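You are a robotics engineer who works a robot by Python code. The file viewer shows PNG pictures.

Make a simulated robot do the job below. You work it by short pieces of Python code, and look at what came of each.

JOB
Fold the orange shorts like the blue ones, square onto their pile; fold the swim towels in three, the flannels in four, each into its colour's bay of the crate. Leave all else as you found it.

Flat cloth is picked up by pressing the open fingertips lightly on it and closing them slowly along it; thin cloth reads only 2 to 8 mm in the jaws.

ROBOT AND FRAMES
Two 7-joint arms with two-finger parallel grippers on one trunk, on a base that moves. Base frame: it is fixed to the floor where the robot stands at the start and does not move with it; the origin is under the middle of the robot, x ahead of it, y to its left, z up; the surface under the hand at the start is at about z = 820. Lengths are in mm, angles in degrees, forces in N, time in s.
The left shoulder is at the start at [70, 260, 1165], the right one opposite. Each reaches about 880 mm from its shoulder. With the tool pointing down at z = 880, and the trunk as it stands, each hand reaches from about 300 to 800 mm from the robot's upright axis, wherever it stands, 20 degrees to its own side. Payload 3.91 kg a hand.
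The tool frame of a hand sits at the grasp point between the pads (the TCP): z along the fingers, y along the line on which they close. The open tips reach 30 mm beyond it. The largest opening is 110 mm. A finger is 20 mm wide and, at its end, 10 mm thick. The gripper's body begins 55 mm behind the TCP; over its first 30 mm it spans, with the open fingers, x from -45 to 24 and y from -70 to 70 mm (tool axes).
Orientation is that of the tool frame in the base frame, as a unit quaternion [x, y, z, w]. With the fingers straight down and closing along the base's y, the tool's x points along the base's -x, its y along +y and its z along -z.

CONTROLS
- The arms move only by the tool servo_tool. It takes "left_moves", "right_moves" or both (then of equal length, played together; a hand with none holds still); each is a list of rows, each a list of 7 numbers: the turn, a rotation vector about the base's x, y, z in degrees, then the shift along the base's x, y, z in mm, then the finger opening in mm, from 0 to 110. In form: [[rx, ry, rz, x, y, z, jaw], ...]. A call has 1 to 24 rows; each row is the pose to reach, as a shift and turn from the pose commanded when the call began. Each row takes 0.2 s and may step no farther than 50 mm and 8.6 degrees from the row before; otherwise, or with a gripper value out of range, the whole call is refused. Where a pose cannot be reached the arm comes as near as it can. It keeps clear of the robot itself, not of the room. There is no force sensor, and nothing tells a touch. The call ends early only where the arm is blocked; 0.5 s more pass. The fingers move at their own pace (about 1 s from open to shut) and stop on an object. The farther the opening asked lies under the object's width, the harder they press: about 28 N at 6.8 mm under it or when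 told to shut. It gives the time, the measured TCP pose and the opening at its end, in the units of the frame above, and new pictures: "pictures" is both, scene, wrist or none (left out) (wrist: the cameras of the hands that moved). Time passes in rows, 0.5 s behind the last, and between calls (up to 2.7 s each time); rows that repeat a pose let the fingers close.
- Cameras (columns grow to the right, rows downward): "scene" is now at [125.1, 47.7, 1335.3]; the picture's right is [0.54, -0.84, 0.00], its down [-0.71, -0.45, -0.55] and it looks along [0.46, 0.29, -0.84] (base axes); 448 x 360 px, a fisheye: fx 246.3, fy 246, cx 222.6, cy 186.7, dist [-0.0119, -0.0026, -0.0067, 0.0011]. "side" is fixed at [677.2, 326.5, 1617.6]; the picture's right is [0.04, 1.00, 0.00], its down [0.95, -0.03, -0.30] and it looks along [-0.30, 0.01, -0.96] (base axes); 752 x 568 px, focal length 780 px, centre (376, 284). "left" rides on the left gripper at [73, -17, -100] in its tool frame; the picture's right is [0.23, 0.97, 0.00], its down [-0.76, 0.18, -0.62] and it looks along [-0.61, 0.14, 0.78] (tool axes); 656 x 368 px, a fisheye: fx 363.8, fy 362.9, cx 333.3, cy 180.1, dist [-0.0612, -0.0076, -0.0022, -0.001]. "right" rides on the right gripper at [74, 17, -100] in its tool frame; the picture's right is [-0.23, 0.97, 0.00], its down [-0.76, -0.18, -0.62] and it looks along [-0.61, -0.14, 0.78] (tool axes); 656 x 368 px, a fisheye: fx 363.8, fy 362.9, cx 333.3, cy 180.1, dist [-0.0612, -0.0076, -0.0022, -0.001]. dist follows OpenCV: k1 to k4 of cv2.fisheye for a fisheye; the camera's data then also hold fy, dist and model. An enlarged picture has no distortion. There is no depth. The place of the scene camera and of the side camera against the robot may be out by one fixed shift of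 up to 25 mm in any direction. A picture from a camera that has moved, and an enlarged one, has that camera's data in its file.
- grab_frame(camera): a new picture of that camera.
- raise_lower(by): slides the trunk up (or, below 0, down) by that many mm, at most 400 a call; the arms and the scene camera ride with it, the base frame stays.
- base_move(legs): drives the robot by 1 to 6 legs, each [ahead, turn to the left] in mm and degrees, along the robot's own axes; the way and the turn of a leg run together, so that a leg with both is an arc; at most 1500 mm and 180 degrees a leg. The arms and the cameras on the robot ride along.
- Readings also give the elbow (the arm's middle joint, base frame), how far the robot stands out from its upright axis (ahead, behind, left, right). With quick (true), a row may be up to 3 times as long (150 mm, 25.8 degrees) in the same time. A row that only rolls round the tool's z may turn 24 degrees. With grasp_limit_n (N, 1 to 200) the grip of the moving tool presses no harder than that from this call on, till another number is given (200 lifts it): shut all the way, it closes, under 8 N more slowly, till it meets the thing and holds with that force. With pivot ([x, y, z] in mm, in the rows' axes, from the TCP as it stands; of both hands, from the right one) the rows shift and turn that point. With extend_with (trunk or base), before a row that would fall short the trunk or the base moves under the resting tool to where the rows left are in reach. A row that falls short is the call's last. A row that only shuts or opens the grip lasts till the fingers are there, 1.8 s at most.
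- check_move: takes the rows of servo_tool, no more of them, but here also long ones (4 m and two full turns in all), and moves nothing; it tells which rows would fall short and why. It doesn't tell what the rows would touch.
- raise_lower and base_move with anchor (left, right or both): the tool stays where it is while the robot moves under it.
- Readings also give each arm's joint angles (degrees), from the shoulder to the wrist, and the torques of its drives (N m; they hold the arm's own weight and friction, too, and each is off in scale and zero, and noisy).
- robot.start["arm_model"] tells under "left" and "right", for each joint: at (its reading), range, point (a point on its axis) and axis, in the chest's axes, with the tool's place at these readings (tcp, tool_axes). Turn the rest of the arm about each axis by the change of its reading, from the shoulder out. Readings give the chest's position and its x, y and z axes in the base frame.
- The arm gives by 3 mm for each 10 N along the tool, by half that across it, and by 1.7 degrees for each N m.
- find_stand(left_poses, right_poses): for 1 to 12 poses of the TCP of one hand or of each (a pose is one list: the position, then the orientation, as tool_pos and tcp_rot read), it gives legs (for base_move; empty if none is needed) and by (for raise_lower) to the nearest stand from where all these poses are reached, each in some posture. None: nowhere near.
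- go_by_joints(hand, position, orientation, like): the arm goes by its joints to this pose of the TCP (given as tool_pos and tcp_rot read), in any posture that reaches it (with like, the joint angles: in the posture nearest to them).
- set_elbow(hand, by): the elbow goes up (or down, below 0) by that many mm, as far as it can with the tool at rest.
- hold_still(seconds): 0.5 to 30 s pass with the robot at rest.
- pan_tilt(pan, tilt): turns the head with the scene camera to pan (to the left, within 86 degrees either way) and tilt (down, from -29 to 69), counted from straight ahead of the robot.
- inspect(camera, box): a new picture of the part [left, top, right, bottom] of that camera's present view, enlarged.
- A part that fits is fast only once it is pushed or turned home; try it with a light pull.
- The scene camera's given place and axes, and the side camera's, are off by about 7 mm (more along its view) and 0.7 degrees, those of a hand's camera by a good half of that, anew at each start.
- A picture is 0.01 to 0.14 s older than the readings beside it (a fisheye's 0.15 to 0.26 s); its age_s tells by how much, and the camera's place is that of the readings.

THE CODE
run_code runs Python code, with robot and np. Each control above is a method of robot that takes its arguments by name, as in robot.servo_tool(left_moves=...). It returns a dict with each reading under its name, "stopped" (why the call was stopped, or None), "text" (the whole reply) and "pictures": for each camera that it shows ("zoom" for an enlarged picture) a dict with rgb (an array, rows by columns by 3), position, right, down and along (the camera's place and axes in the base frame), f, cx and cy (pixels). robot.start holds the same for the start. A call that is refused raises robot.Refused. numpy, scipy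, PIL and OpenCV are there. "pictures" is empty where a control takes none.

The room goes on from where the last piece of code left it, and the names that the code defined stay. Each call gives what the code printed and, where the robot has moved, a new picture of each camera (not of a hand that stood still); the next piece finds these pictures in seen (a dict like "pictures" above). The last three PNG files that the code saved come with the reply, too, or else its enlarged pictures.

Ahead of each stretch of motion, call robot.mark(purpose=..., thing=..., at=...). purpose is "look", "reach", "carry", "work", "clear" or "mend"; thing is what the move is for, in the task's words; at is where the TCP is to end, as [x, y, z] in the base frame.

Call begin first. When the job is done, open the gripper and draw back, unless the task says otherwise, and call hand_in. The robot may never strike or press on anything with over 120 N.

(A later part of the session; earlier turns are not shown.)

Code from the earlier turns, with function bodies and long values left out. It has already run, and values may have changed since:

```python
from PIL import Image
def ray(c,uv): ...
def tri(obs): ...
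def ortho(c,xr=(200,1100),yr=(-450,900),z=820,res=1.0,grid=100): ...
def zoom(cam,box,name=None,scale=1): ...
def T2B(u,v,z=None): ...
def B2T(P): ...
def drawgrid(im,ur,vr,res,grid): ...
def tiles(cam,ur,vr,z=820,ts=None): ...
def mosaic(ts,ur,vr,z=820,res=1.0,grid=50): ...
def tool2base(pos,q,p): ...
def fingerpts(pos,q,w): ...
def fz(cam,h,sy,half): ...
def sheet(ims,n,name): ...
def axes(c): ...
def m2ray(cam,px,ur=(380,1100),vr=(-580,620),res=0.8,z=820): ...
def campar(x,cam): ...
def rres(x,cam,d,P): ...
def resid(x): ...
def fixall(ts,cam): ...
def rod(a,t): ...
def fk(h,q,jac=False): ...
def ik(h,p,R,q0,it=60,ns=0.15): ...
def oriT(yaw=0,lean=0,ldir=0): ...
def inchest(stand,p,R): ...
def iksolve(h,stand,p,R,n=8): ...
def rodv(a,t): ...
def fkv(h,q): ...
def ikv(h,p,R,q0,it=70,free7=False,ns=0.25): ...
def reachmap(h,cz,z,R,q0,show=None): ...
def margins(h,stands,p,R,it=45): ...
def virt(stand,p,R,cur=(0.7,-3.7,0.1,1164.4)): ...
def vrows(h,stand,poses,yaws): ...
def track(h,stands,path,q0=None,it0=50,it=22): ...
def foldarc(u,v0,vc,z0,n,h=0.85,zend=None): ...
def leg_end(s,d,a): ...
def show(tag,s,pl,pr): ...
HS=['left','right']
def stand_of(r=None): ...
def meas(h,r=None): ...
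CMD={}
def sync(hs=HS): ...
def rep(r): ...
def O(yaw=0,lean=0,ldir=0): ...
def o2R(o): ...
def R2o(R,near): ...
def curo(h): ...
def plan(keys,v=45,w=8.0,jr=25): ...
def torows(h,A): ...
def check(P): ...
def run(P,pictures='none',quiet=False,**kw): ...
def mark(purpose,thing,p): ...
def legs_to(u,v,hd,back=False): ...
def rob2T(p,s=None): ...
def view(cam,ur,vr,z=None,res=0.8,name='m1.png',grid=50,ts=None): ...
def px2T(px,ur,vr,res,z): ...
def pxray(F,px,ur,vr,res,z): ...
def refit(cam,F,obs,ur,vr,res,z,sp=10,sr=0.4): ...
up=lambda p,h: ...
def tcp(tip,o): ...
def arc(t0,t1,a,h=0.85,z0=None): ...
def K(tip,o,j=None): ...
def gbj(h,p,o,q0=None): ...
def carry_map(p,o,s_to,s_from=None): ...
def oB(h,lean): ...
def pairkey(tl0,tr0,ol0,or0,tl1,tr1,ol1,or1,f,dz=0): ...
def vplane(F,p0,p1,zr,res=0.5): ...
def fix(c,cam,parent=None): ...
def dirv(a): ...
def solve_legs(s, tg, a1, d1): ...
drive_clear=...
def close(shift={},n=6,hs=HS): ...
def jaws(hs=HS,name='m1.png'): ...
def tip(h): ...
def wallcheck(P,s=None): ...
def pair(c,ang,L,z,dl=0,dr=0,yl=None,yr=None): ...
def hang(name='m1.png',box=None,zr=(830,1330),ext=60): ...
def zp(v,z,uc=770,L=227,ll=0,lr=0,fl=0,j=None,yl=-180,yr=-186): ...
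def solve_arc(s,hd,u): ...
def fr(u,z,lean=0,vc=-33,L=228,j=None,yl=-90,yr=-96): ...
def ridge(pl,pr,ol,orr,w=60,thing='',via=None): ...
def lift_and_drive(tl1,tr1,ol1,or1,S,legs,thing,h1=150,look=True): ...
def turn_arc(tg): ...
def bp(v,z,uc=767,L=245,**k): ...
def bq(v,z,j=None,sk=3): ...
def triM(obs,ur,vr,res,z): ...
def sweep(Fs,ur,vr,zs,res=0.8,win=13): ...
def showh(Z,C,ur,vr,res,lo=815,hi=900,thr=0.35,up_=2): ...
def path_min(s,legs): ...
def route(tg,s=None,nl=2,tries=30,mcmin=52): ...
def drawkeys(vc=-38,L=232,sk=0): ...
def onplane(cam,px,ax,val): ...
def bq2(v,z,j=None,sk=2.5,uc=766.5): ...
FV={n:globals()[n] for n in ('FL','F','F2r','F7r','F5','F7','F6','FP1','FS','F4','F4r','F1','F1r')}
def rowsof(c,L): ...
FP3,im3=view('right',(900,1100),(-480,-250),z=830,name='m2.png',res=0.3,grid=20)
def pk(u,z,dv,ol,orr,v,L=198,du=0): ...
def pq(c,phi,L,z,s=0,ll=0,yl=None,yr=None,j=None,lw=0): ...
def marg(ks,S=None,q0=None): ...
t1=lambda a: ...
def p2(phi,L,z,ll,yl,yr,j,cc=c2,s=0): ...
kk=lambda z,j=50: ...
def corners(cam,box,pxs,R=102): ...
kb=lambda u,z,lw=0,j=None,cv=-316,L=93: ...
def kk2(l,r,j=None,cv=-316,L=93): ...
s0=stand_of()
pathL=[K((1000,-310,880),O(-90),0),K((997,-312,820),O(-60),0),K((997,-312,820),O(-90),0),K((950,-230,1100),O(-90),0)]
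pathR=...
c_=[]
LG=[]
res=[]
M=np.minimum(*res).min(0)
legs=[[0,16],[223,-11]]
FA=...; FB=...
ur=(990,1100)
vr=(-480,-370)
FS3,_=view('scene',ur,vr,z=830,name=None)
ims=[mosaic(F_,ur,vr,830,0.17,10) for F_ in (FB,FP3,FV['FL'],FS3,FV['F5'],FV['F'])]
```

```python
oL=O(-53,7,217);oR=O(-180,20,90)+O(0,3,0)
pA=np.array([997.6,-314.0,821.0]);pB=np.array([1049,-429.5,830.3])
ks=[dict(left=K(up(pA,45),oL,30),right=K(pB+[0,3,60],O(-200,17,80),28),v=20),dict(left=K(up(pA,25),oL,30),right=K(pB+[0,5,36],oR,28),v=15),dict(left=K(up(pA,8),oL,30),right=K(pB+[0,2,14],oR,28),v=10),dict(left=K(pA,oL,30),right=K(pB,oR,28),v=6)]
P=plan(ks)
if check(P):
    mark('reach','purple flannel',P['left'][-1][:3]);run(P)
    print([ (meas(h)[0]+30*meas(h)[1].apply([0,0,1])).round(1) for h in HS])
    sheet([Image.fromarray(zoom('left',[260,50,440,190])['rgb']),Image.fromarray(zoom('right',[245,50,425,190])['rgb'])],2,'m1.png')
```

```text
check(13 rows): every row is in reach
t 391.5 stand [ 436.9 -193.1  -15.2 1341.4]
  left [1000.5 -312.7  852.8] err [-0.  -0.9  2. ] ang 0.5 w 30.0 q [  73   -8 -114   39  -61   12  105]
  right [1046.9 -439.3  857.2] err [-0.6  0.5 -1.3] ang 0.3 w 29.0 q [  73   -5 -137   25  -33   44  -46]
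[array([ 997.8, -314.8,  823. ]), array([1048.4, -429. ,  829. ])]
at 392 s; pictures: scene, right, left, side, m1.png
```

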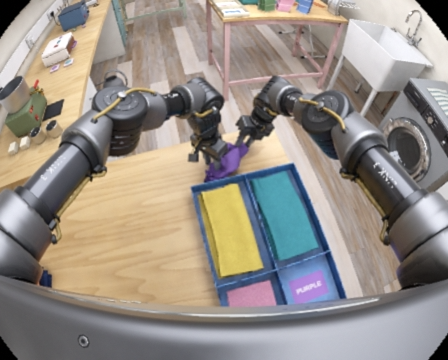

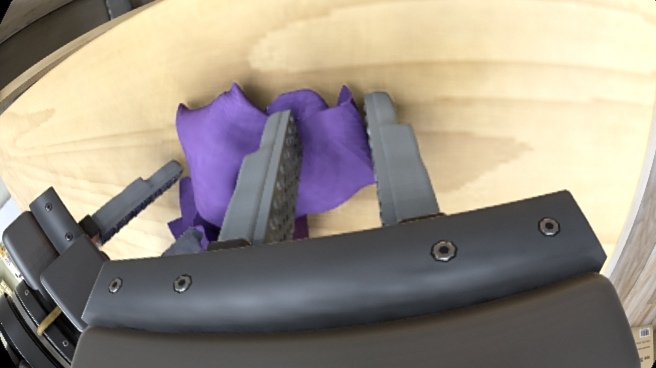

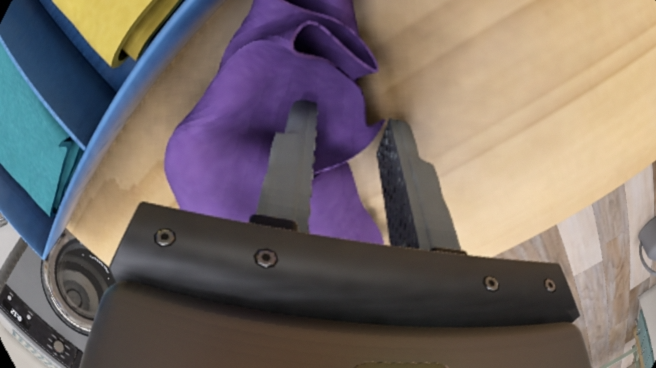

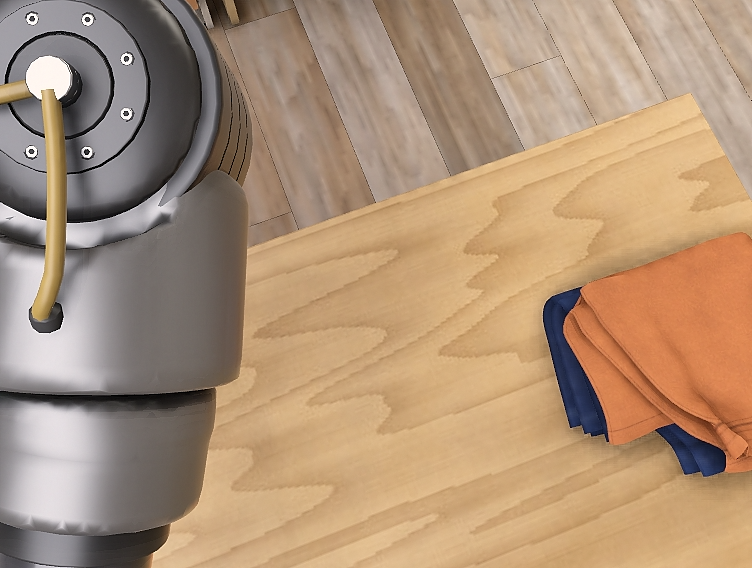

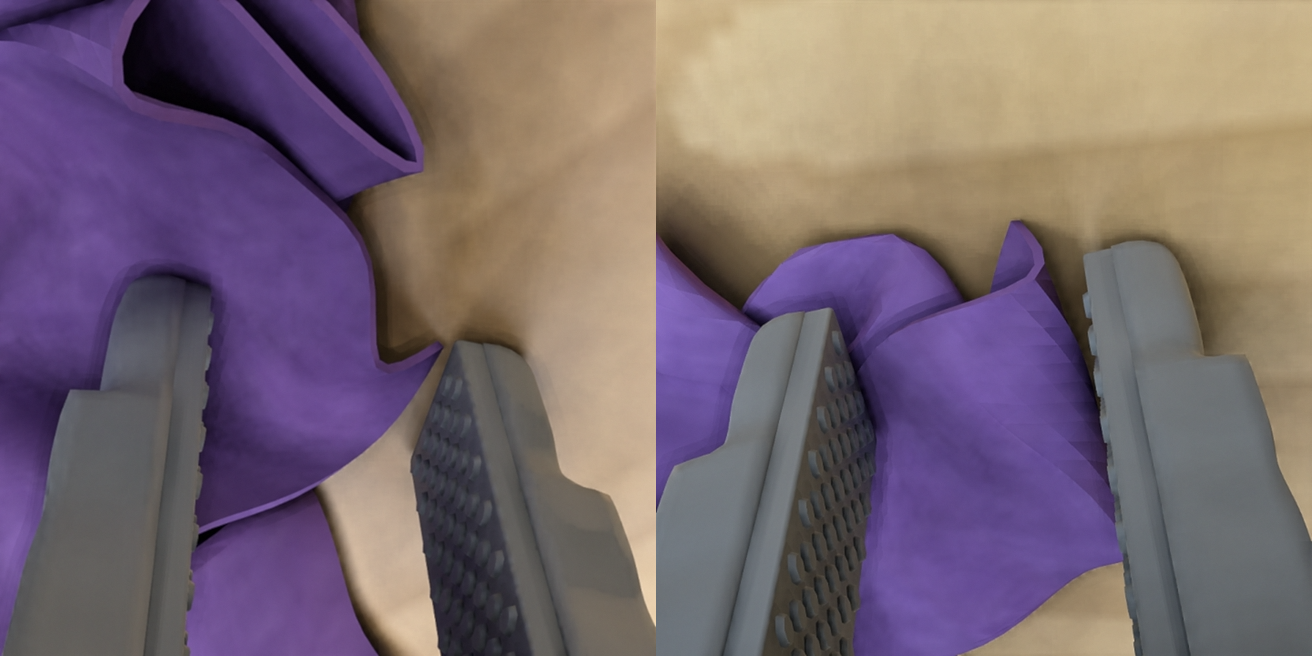

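```python
P=plan([dict(left=(CMD['left'][0]+[0,0,0.0],None,14),right=(CMD['right'][0]+[0,0,-1.5],None,12),n=4)])
mark('work','purple flannel',P['left'][-1][:3]);run(P)
sheet([Image.fromarray(zoom('left',[290,70,410,190])['rgb']),Image.fromarray(zoom('right',[270,70,390,190])['rgb'])],2,'m1.png')
```

```text
t 393.5 stand [ 436.9 -193.1  -15.2 1341.4]
  left [1000.8 -314.   851.6] err [ 0.3 -2.2  0.8] ang 0.3 w 13.2 q [  73   -8 -114   39  -61   13  104]
  right [1047.  -439.4  854.9] err [-0.4  0.3 -2.1] ang 0.2 w 11.3 q [  73   -5 -137   25  -33   44  -46]
at 394 s; pictures: scene, right, left, side, m1.png
```

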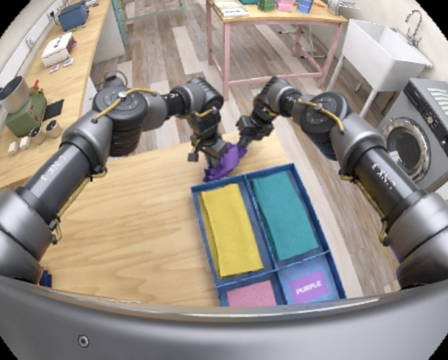

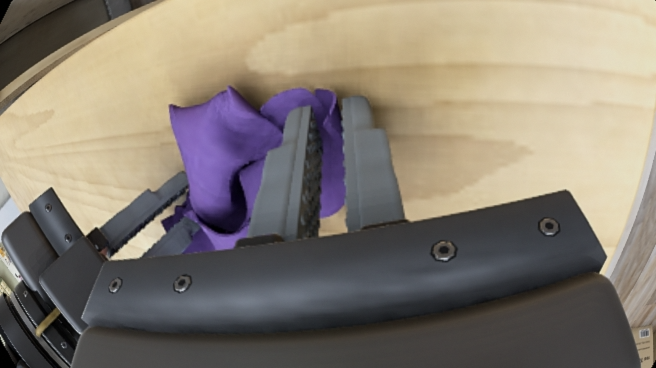

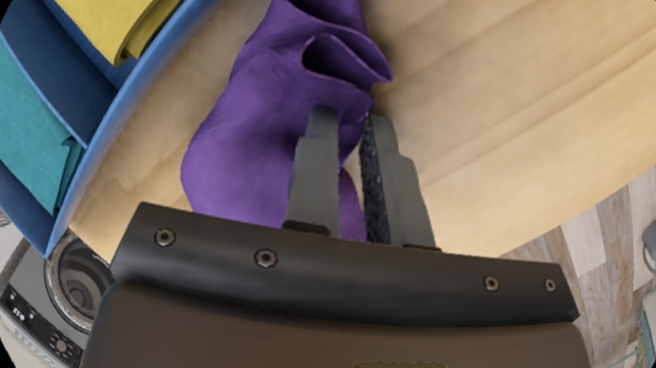

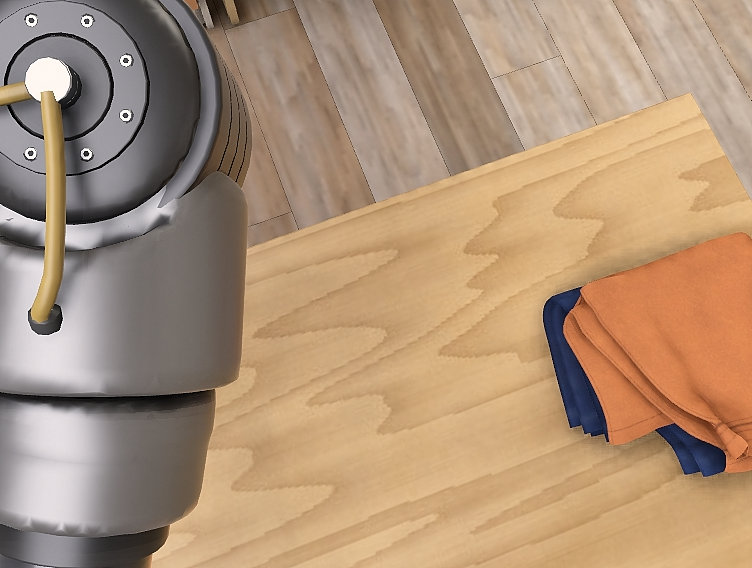

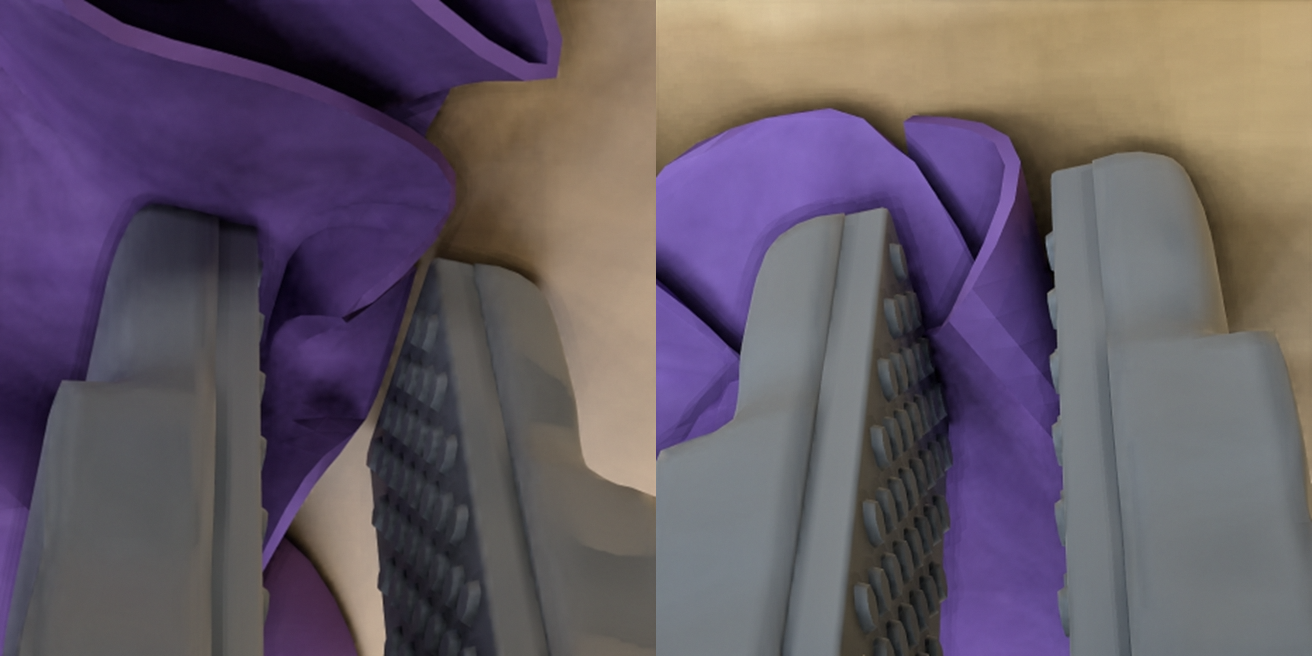

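```python
cl=np.r_[CMD['left'][0],curo('left'),0];cr=np.r_[CMD['right'][0],curo('right'),0]
P={'left':rowsof(cl,[(1.5,10),(3.5,10),(4.2,6),(4.2,0),(4.2,0)]),'right':rowsof(cr,[(1,12),(2,8),(2.5,4),(2.5,0),(2.5,0)])}
run(P)
sheet([Image.fromarray(zoom('left',[290,70,410,190])['rgb']),Image.fromarray(zoom('right',[270,70,390,190])['rgb'])],2,'m1.png')
```

```text
t 395.4 stand [ 436.9 -193.1  -15.2 1342.3]
  left [1000.4 -311.7  852.3] err [-0.1  0.1 -2.7] ang 0.2 w 2.2 q [  73   -8 -114   39  -62   12  104]
  right [1049.2 -440.4  858.9] err [ 1.8 -0.7 -0.6] ang 0.1 w 4.7 q [  74   -4 -136   26  -33   43  -47]
at 395 s; pictures: scene, right, left, side, m1.png
```

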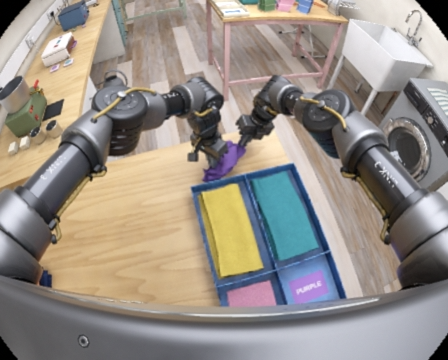

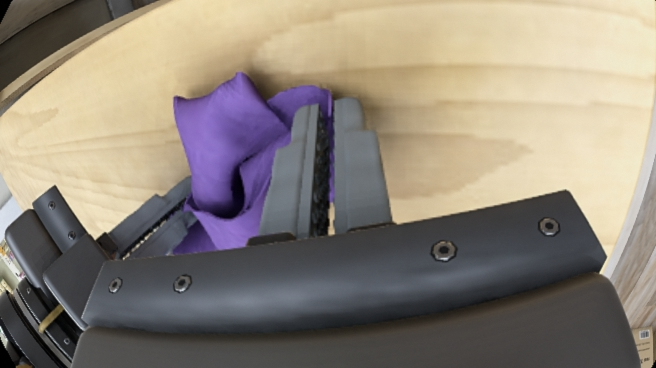

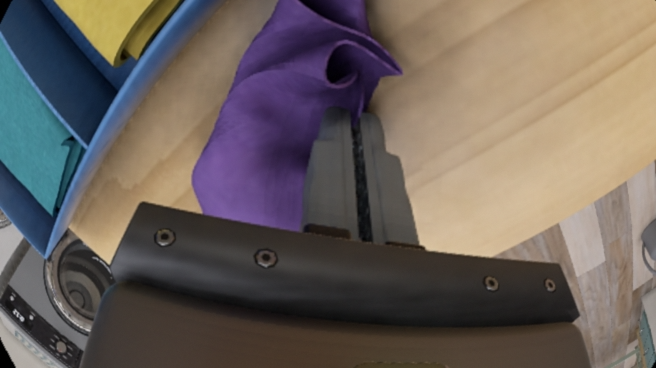

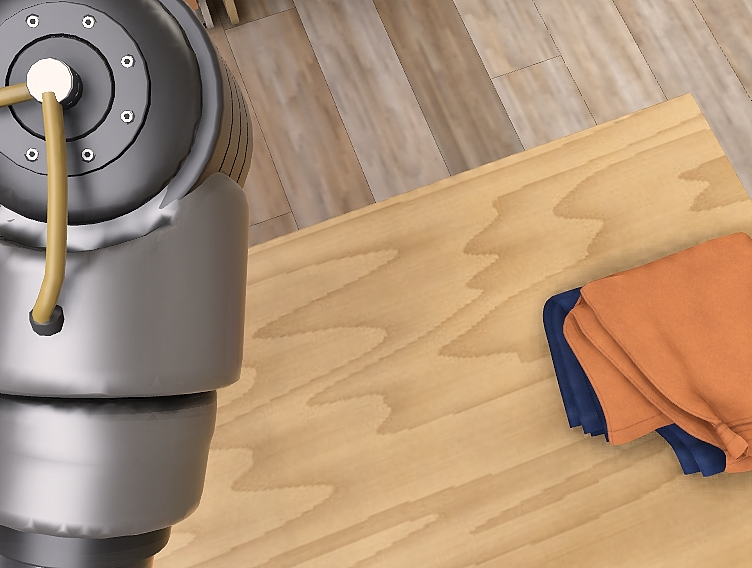

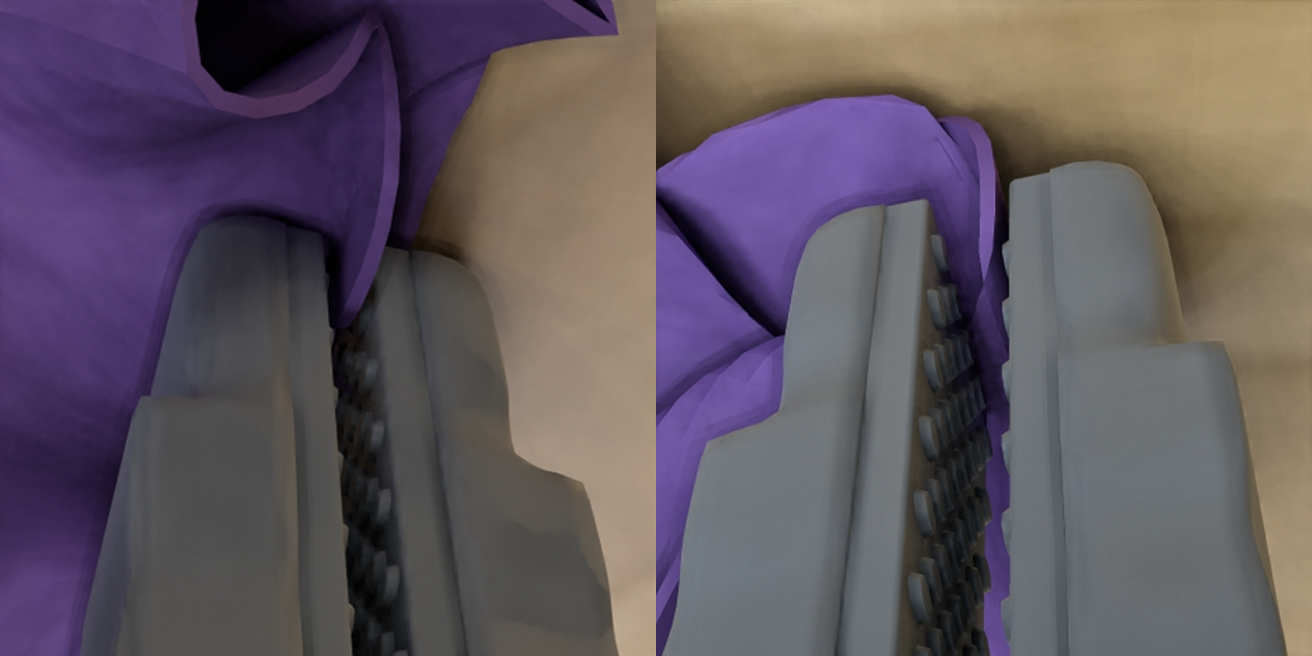

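```python
tl,tr=tip('left'),tip('right');ol,orr=curo('left'),curo('right')
ks=[dict(left=K(up(tl,25),ol),right=K(up(tr,25),orr),v=12),
    dict(left=K((992,-295,920),O(-58,8,-130)),right=K((1030,-430,925),O(-182,18,100)),v=30),
    dict(left=K((975,-268,1030),O(-68,15,-115)),right=K((985,-425,1032),O(-188,18,130)),v=34),
    dict(left=K((935,-235,1135),O(-80,24,-115)),right=K((915,-408,1135),O(-192,22,160)),v=30)]
P=plan(ks,w=8.2)
if check(P):
    mark('carry','purple flannel',P['left'][-1][:3]);run(P)
    hang(zr=(830,1200))
```

```text
check(12 rows): every row is in reach
t 399.1 stand [ 436.9 -193.1  -15.2 1341.9]
  left [ 940.2 -223.9 1160.2] err [ 0.1  0.1 -2.2] ang 0.3 w 1.9 q [100  30 -91 108 -68  17 109]
  right [ 926.4 -410.5 1160.7] err [ 0.9  1.3 -2.1] ang 0.2 w 3.4 q [ 113    2 -123   74  -73   52  -26]
tips [ 935.1 -234.8 1132.7] [ 915.8 -406.6 1132.9] apart 172.9
at 400 s; pictures: scene, right, left, side, m1.png
```

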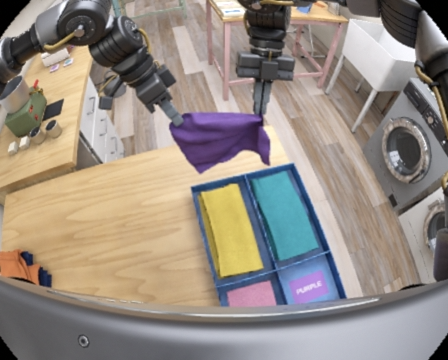

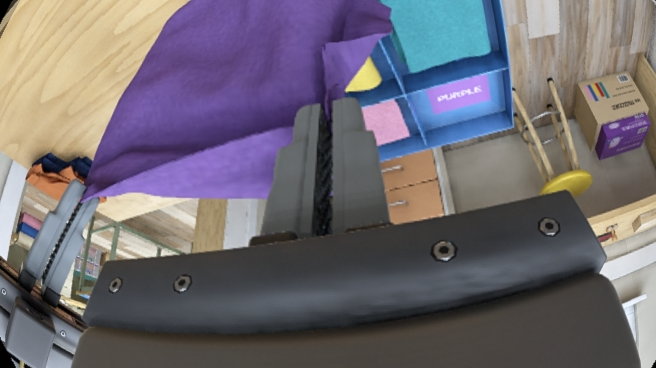

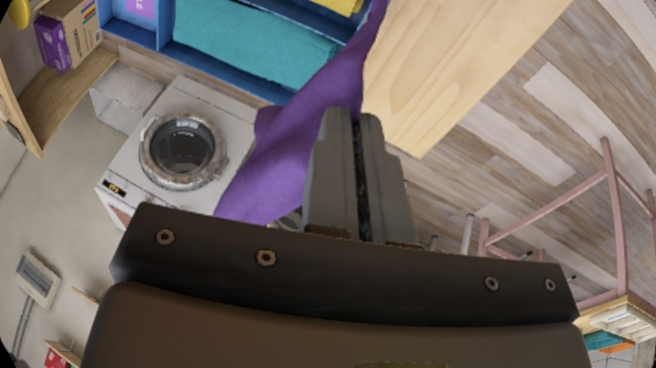

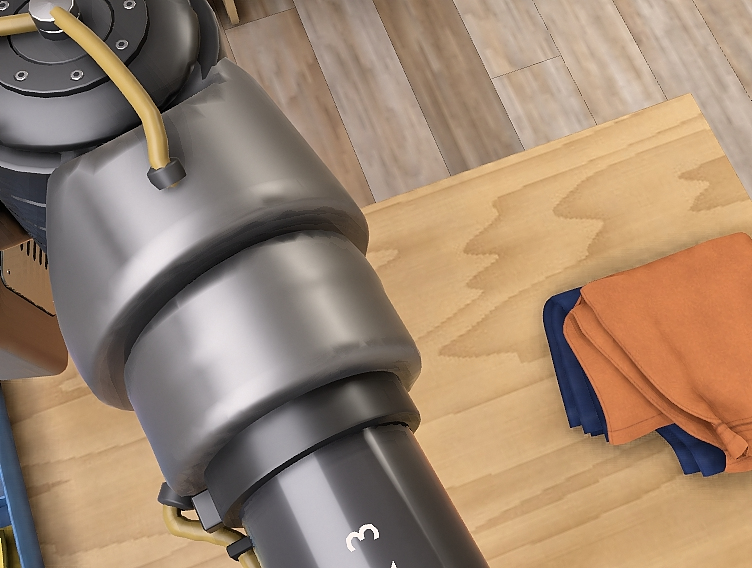

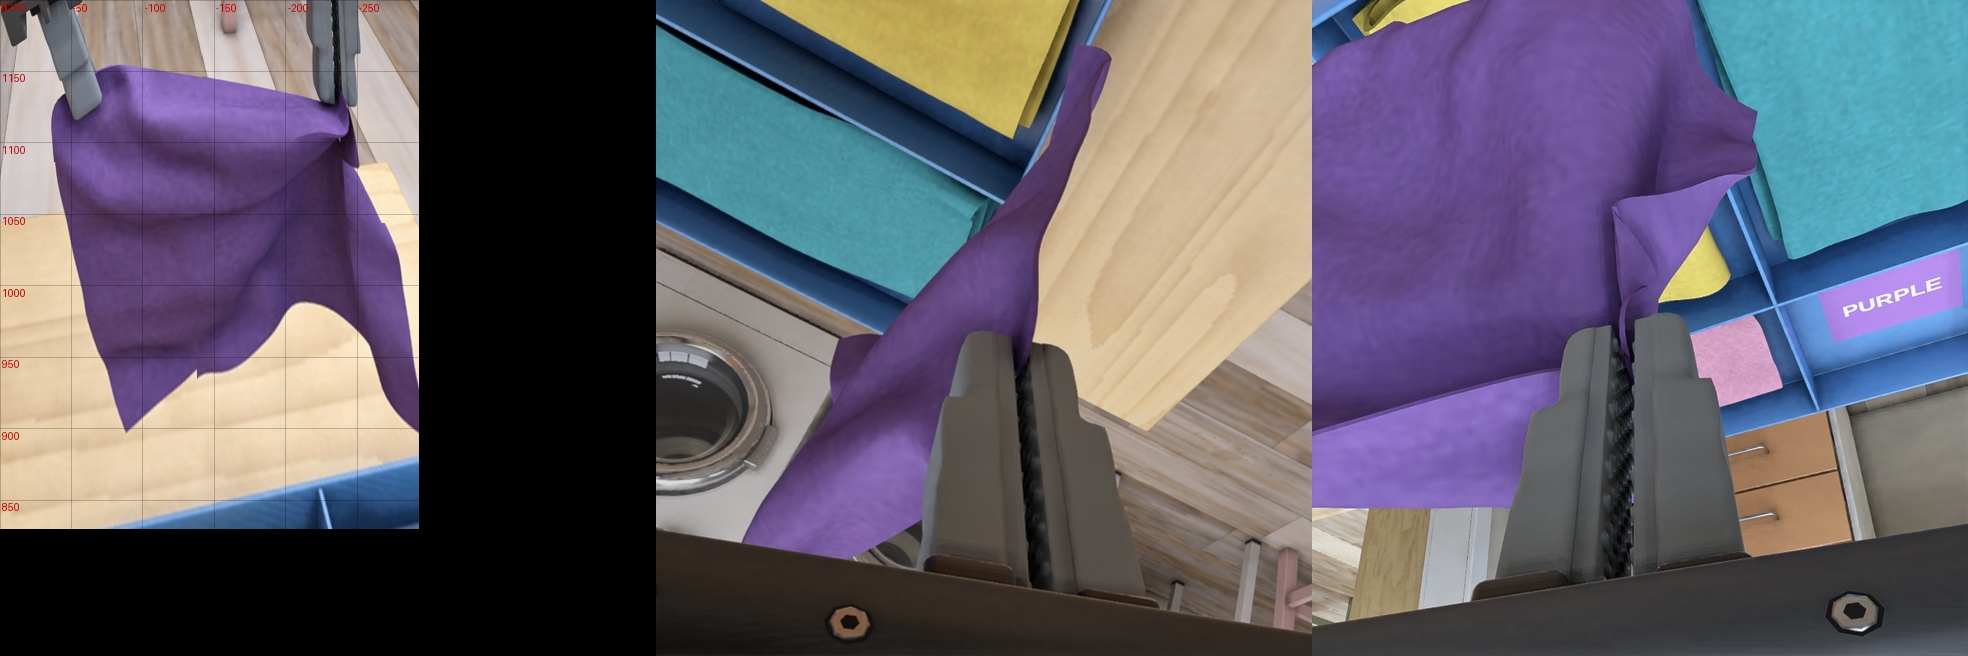

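```python
lg=[solve_arc(stand_of(),6,150)];S1=leg_end(stand_of(),*lg[0]);print(lg,np.round(S1))
def dk(u,z,ll,lr,yl,v,vc=-70,L=180): return dict(left=K((u,vc+L/2,z),np.array([yl,ll,-10.])),right=K((u+3,vc-L/2,z),np.array([-184,lr,4.])),v=v)
draw=[dk(395,1105,-30,-34,-72,42),dk(380,1000,-32,-36,-70,38),dk(392,925,-32,-36,-68,26),dk(445,888,-26,-30,-65,24),dk(540,862,-18,-22,-60,28),dk(690,836,-8,-10,-52,28),dk(742,828,-4,-5,-50,18)]
marg(draw,[S1])
if drive_clear(lg):
    mark('carry','purple flannel',(395,20,1130))
    r=robot.base_move(legs=lg);rep(r);sync()
    print(tip('left'),tip('right'),curo('left'),curo('right'))
    P=plan(draw);check(P)
    hang(zr=(830,1200))
```

```text
[[-289.5, 21.2]] [ 150. -170.    6. 1342.]
left [[ 7. 13. 24. 27. 27. 28. 26.]] [120. 114. 106. 102.  96.  86.  80.]
right [[19. 24. 28. 28. 27. 20. 14.]] [ 43.  34.  23.  15.   3. -17. -26.]
clearance: wall 409, legs 339 (need 320), column 58; ends at [ 150. -170.    6. 1342.]
t 403.1 stand [ 153.9 -168.4    6.  1339.8]
  left [ 635.6  -21.  1159.8] err [-304.5  203.    -2.6] ang 21.0 w 2.1 q [ 99  30 -91 108 -68  17 108]
  right [ 690.6 -199.5 1161.7] err [-234.9  212.4   -1.1] ang 21.0 w 3.5 q [ 113    2 -123   74  -73   52  -26]
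[ 634.7  -33.1 1132.4] [ 679.3 -199.7 1133.9] [-59.   -1.9 -23.9] [-171.   -22.1   -0.4]
check(27 rows): every row is in reach
tips [ 634.7  -33.1 1132.4] [ 679.3 -199.7 1133.9] apart 172.5
at 405 s; pictures: scene, right, left, side, m1.png
```

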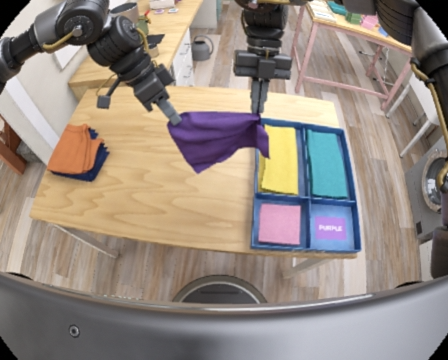

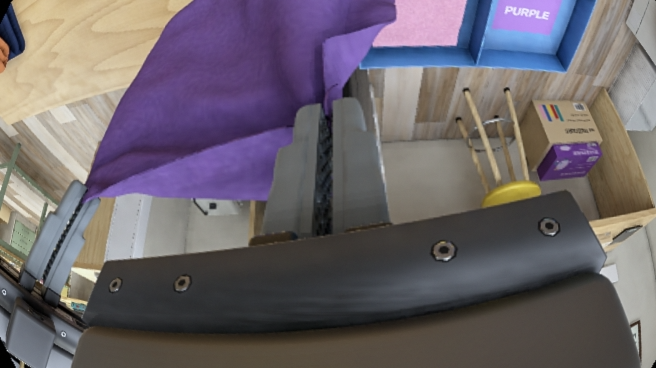

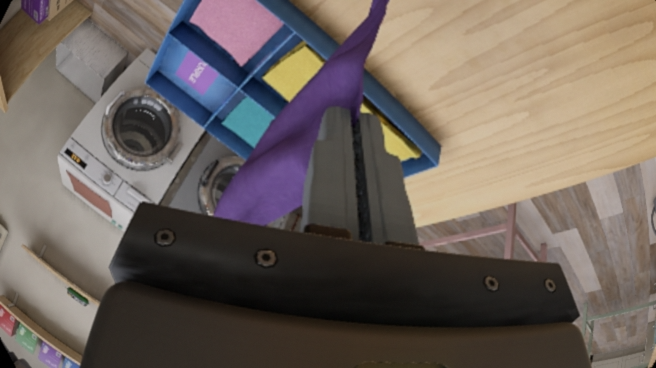

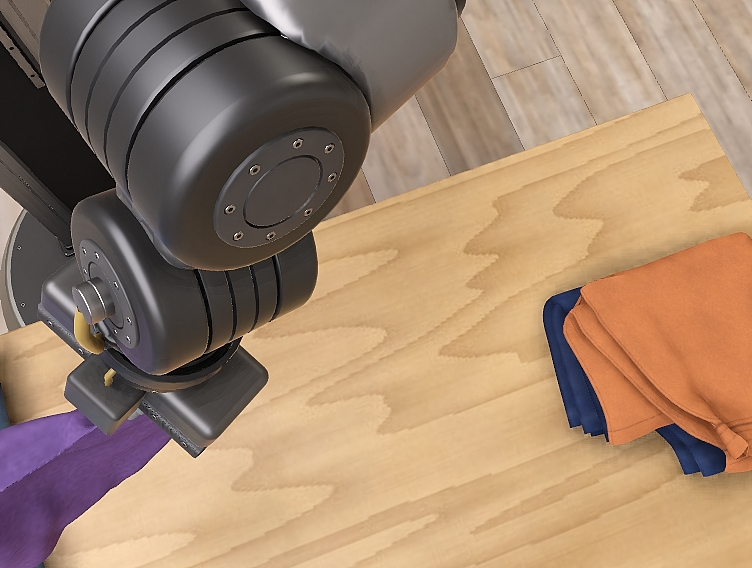

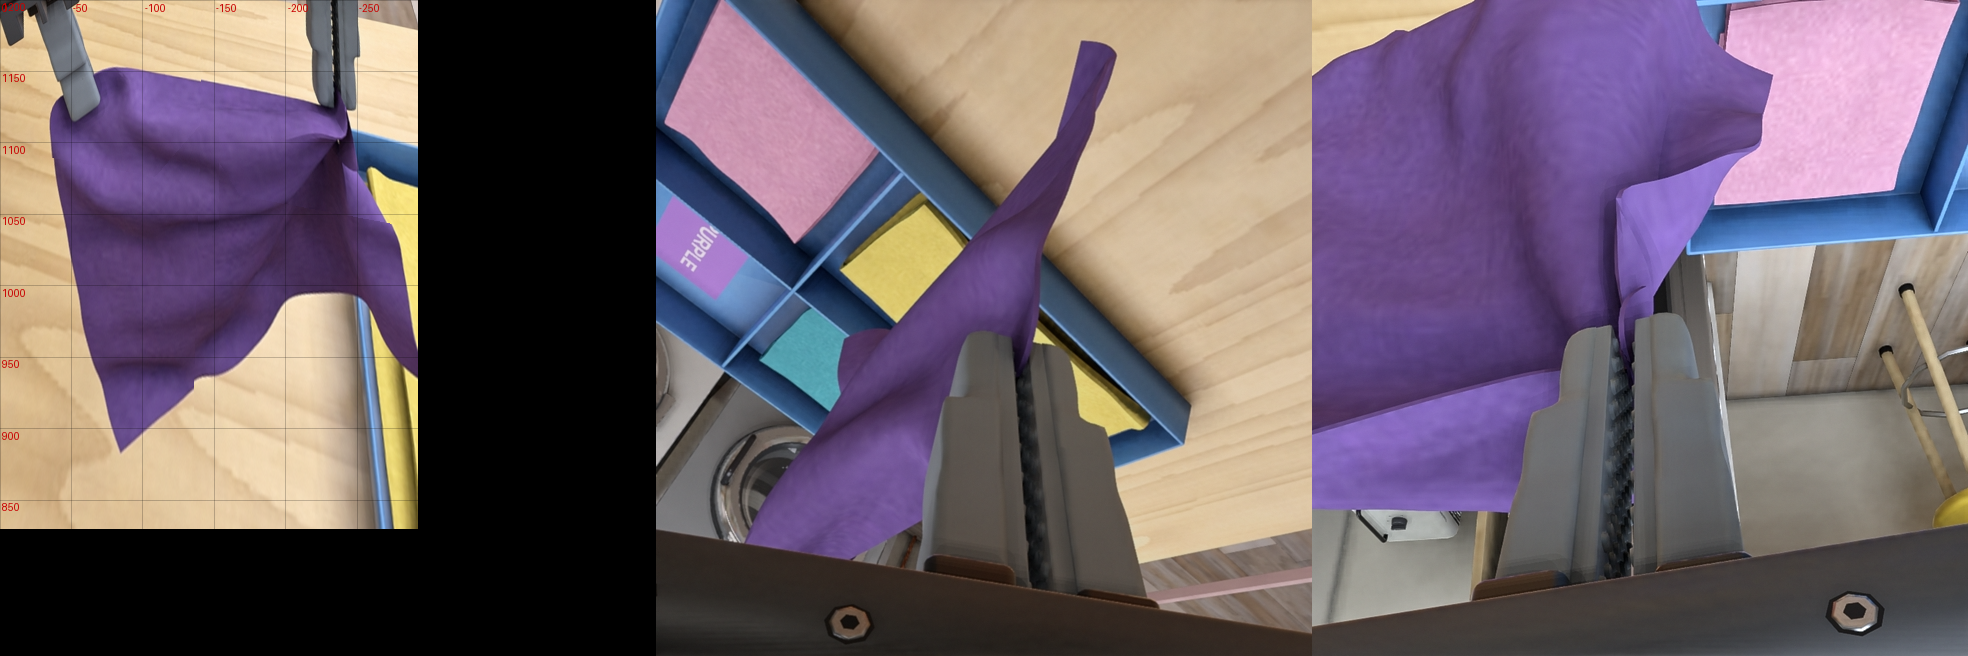

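```python
def dk(u,z,ll,lr,yl,v,du,dz,vc=-42,L=178): return dict(left=K((u,vc+L/2,z),np.array([yl,ll,-10.])),right=K((u+du,vc-L/2,z+dz),np.array([-186,lr,4.])),v=v)
draw=[dk(398,1112,-30,-34,-72,42,3,-10),dk(380,1005,-32,-36,-70,38,3,-16),dk(392,930,-32,-36,-68,26,0,-16),dk(448,890,-26,-30,-65,24,-14,-6),dk(545,862,-18,-22,-60,28,-16,0),dk(695,838,-8,-10,-52,28,-16,0),dk(752,829,-4,-5,-50,18,-16,2)]
P=plan(draw)
if check(P):
    mark('work','purple flannel',P['left'][-1][:3]);run(P)
    FB,im2=view('right',(470,810),(-240,120),z=821,name=None,res=0.56)
    FA,im1=view('left',(470,810),(-240,120),z=821,name=None,res=0.56)
    FS2,im=view('scene',(470,810),(-240,120),z=821,name=None,res=0.56)
    sheet([im1,im2,im],3,'m1.png')
```

```text
check(28 rows): every row is in reach
t 412.5 stand [ 153.9 -168.3    6.  1340. ]
  left [752.7  52.2 859.1] err [-1.4  0.   0.6] ang 0.4 w 2.2 q [  75    6 -116   40  -58   20   75]
  right [ 737.  -130.2  862.6] err [-1.6  2.9  1.8] ang 0.3 w 3.3 q [  77  -10 -128   41  -54   22  -16]
at 413 s; pictures: scene, right, left, side, m1.png
```

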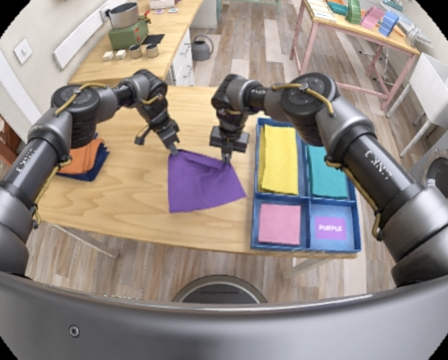

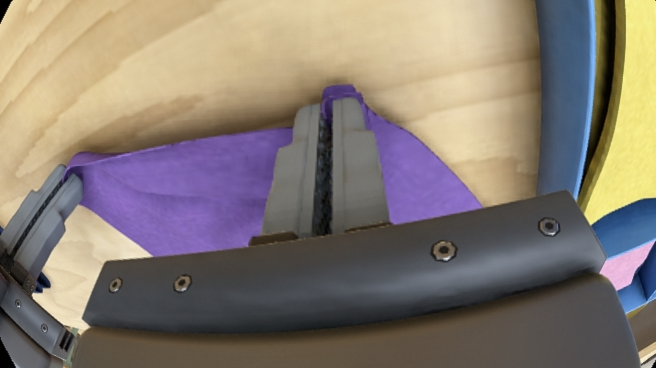

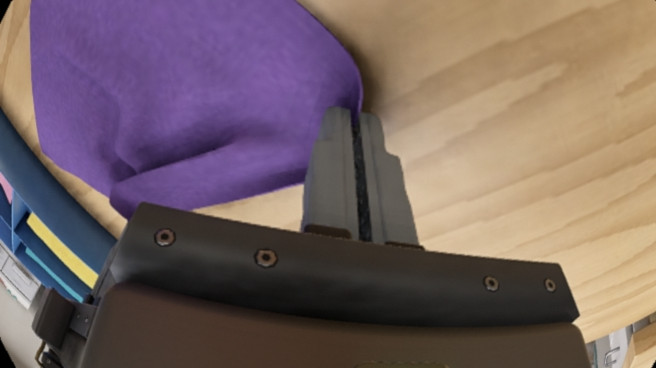

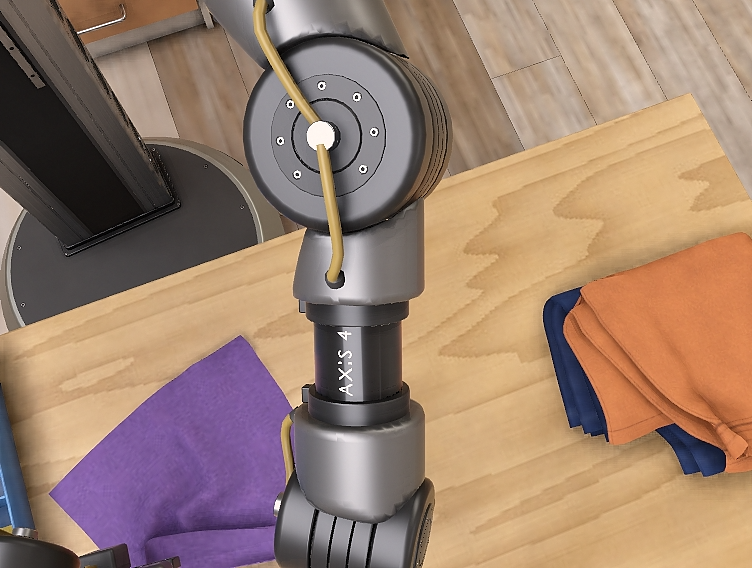

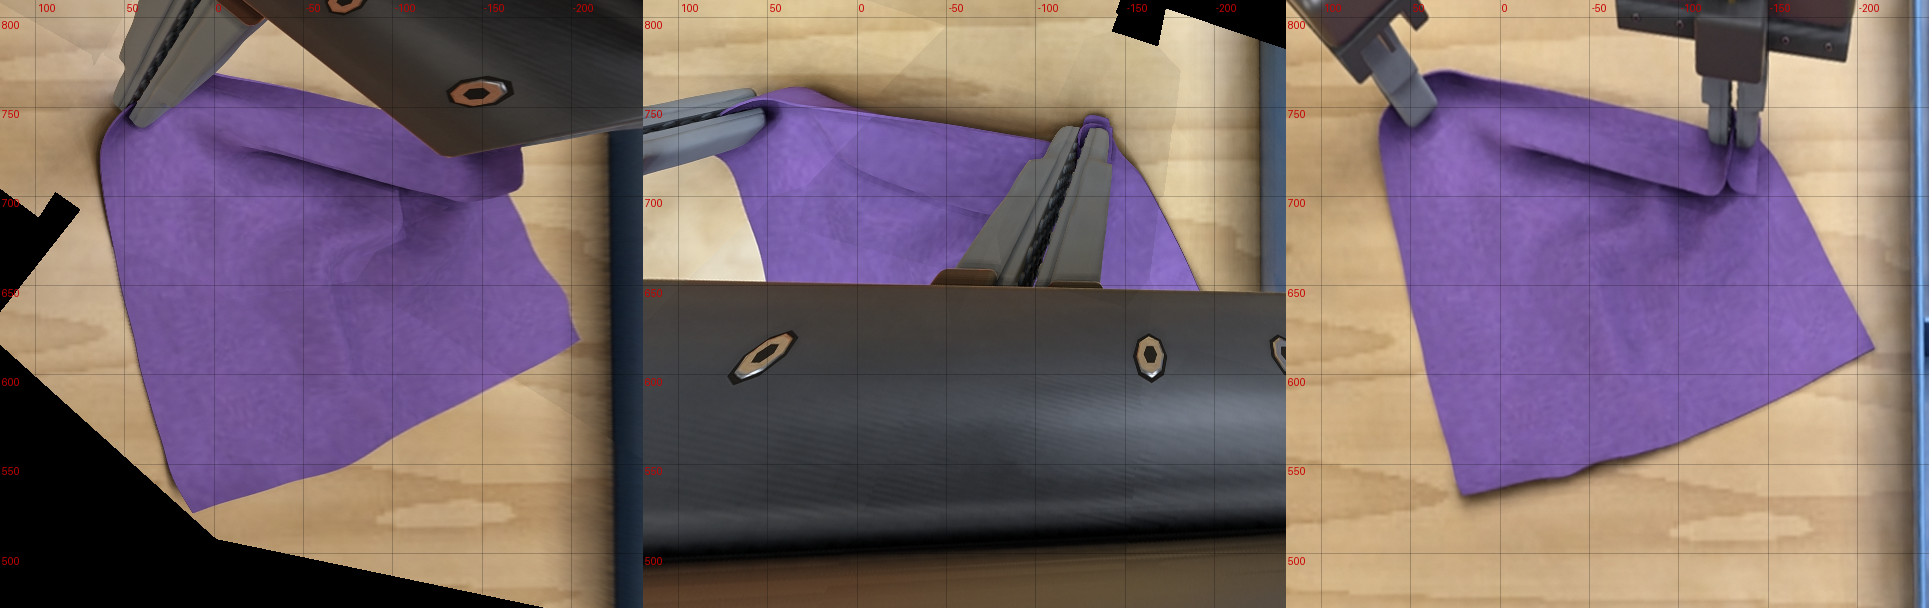

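```python
tl,tr=tip('left'),tip('right');ol,orr=curo('left'),curo('right');d=dirv(40)
D_=np.array([528,17,819.]);C_=np.array([614,-209,819.])
pl=D_+dirv(13)*21+dirv(-77)*11;pr=C_+dirv(28)*21+dirv(118)*11;oL=O(-77);oR=O(-242)
ks=[dict(left=K(tl+d*5+[0,0,1],ol,16),right=K(tr+[2,-3,2],orr,20),n=2.5),dict(left=K(tl+d*20+[0,0,4],ol,22),right=K(tr+[14,-8,14],orr,26),v=12),
    dict(left=K(tl+d*18+[0,0,35],O(-55),28),right=K(tr+[12,-10,48],O(-192),30),v=22),
    dict(left=K((650,30,885),O(-66),32),right=K((690,-165,890),O(-218),32),v=42),
    dict(left=K(up(pl,42),oL,32),right=K(up(pr,45),oR,32),v=36)]
P=plan(ks)
if check(P):
    mark('mend','purple flannel',P['left'][-1][:3]);run(P)
    FB,im2=view('right',(570,710),(-230,-110),z=821,name=None,res=0.25,grid=10)
    FA,im1=view('left',(490,630),(-70,50),z=821,name=None,res=0.25,grid=10)
    FS2,im=view('scene',(490,830),(-240,120),z=821,name=None,res=0.5,grid=20)
    sheet([im1,im2],2,'m1.png');im.save('m2.png')
```

```text
check(13 rows): every row is in reach
t 416.7 stand [ 153.9 -168.3    6.  1339.8]
  left [551.1  11.3 893.2] err [0.2 0.3 2.2] ang 0.3 w 32.6 q [  79   18 -115  108  -66  -19   96]
  right [ 626.8 -189.2  894.3] err [-0.6  0.2  0.3] ang 0.3 w 32.0 q [  76    9 -107   90  -71  -14   58]
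at 417 s; pictures: scene, right, left, side, m1.png, m2.png
```

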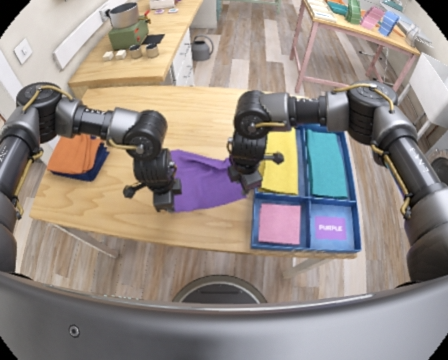

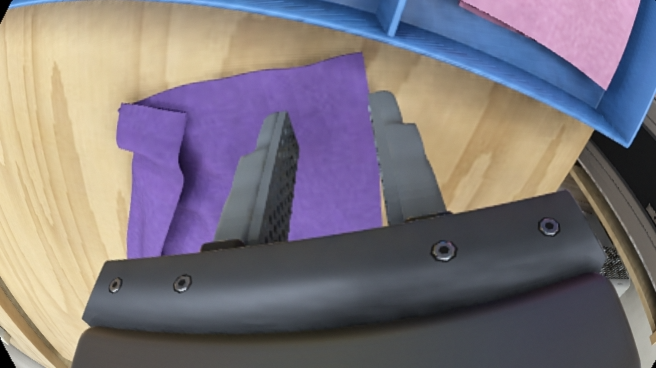

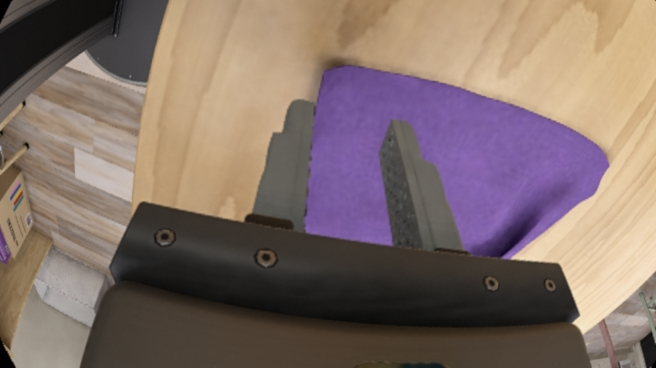

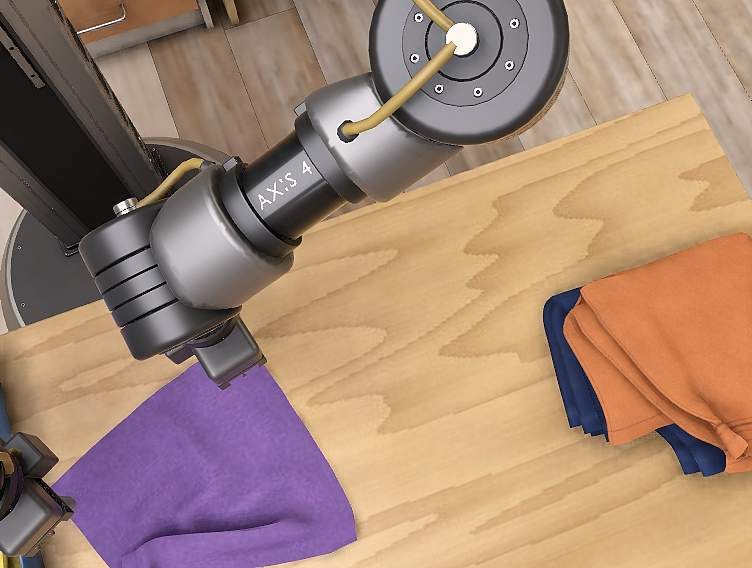

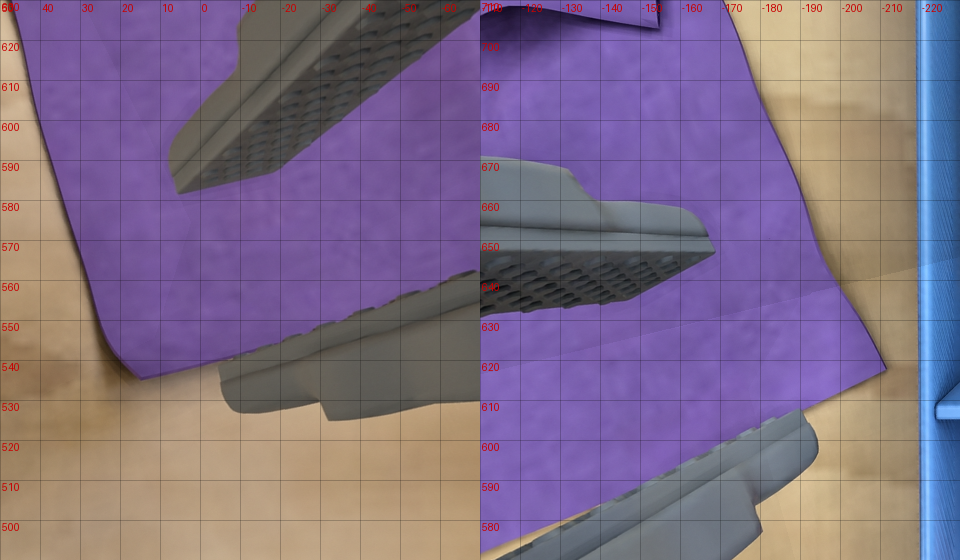

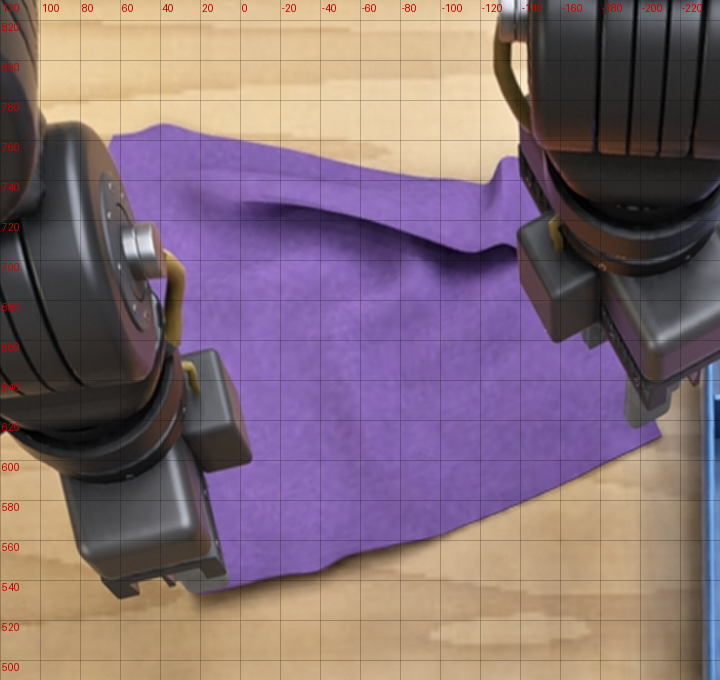

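```python
sheet([Image.fromarray(zoom('right',[105,85,205,175])['rgb']),Image.fromarray(zoom('side',[300,480,380,568])['rgb'])],2,'m1.png')
```

```text
at 417 s; pictures: m1.png
```

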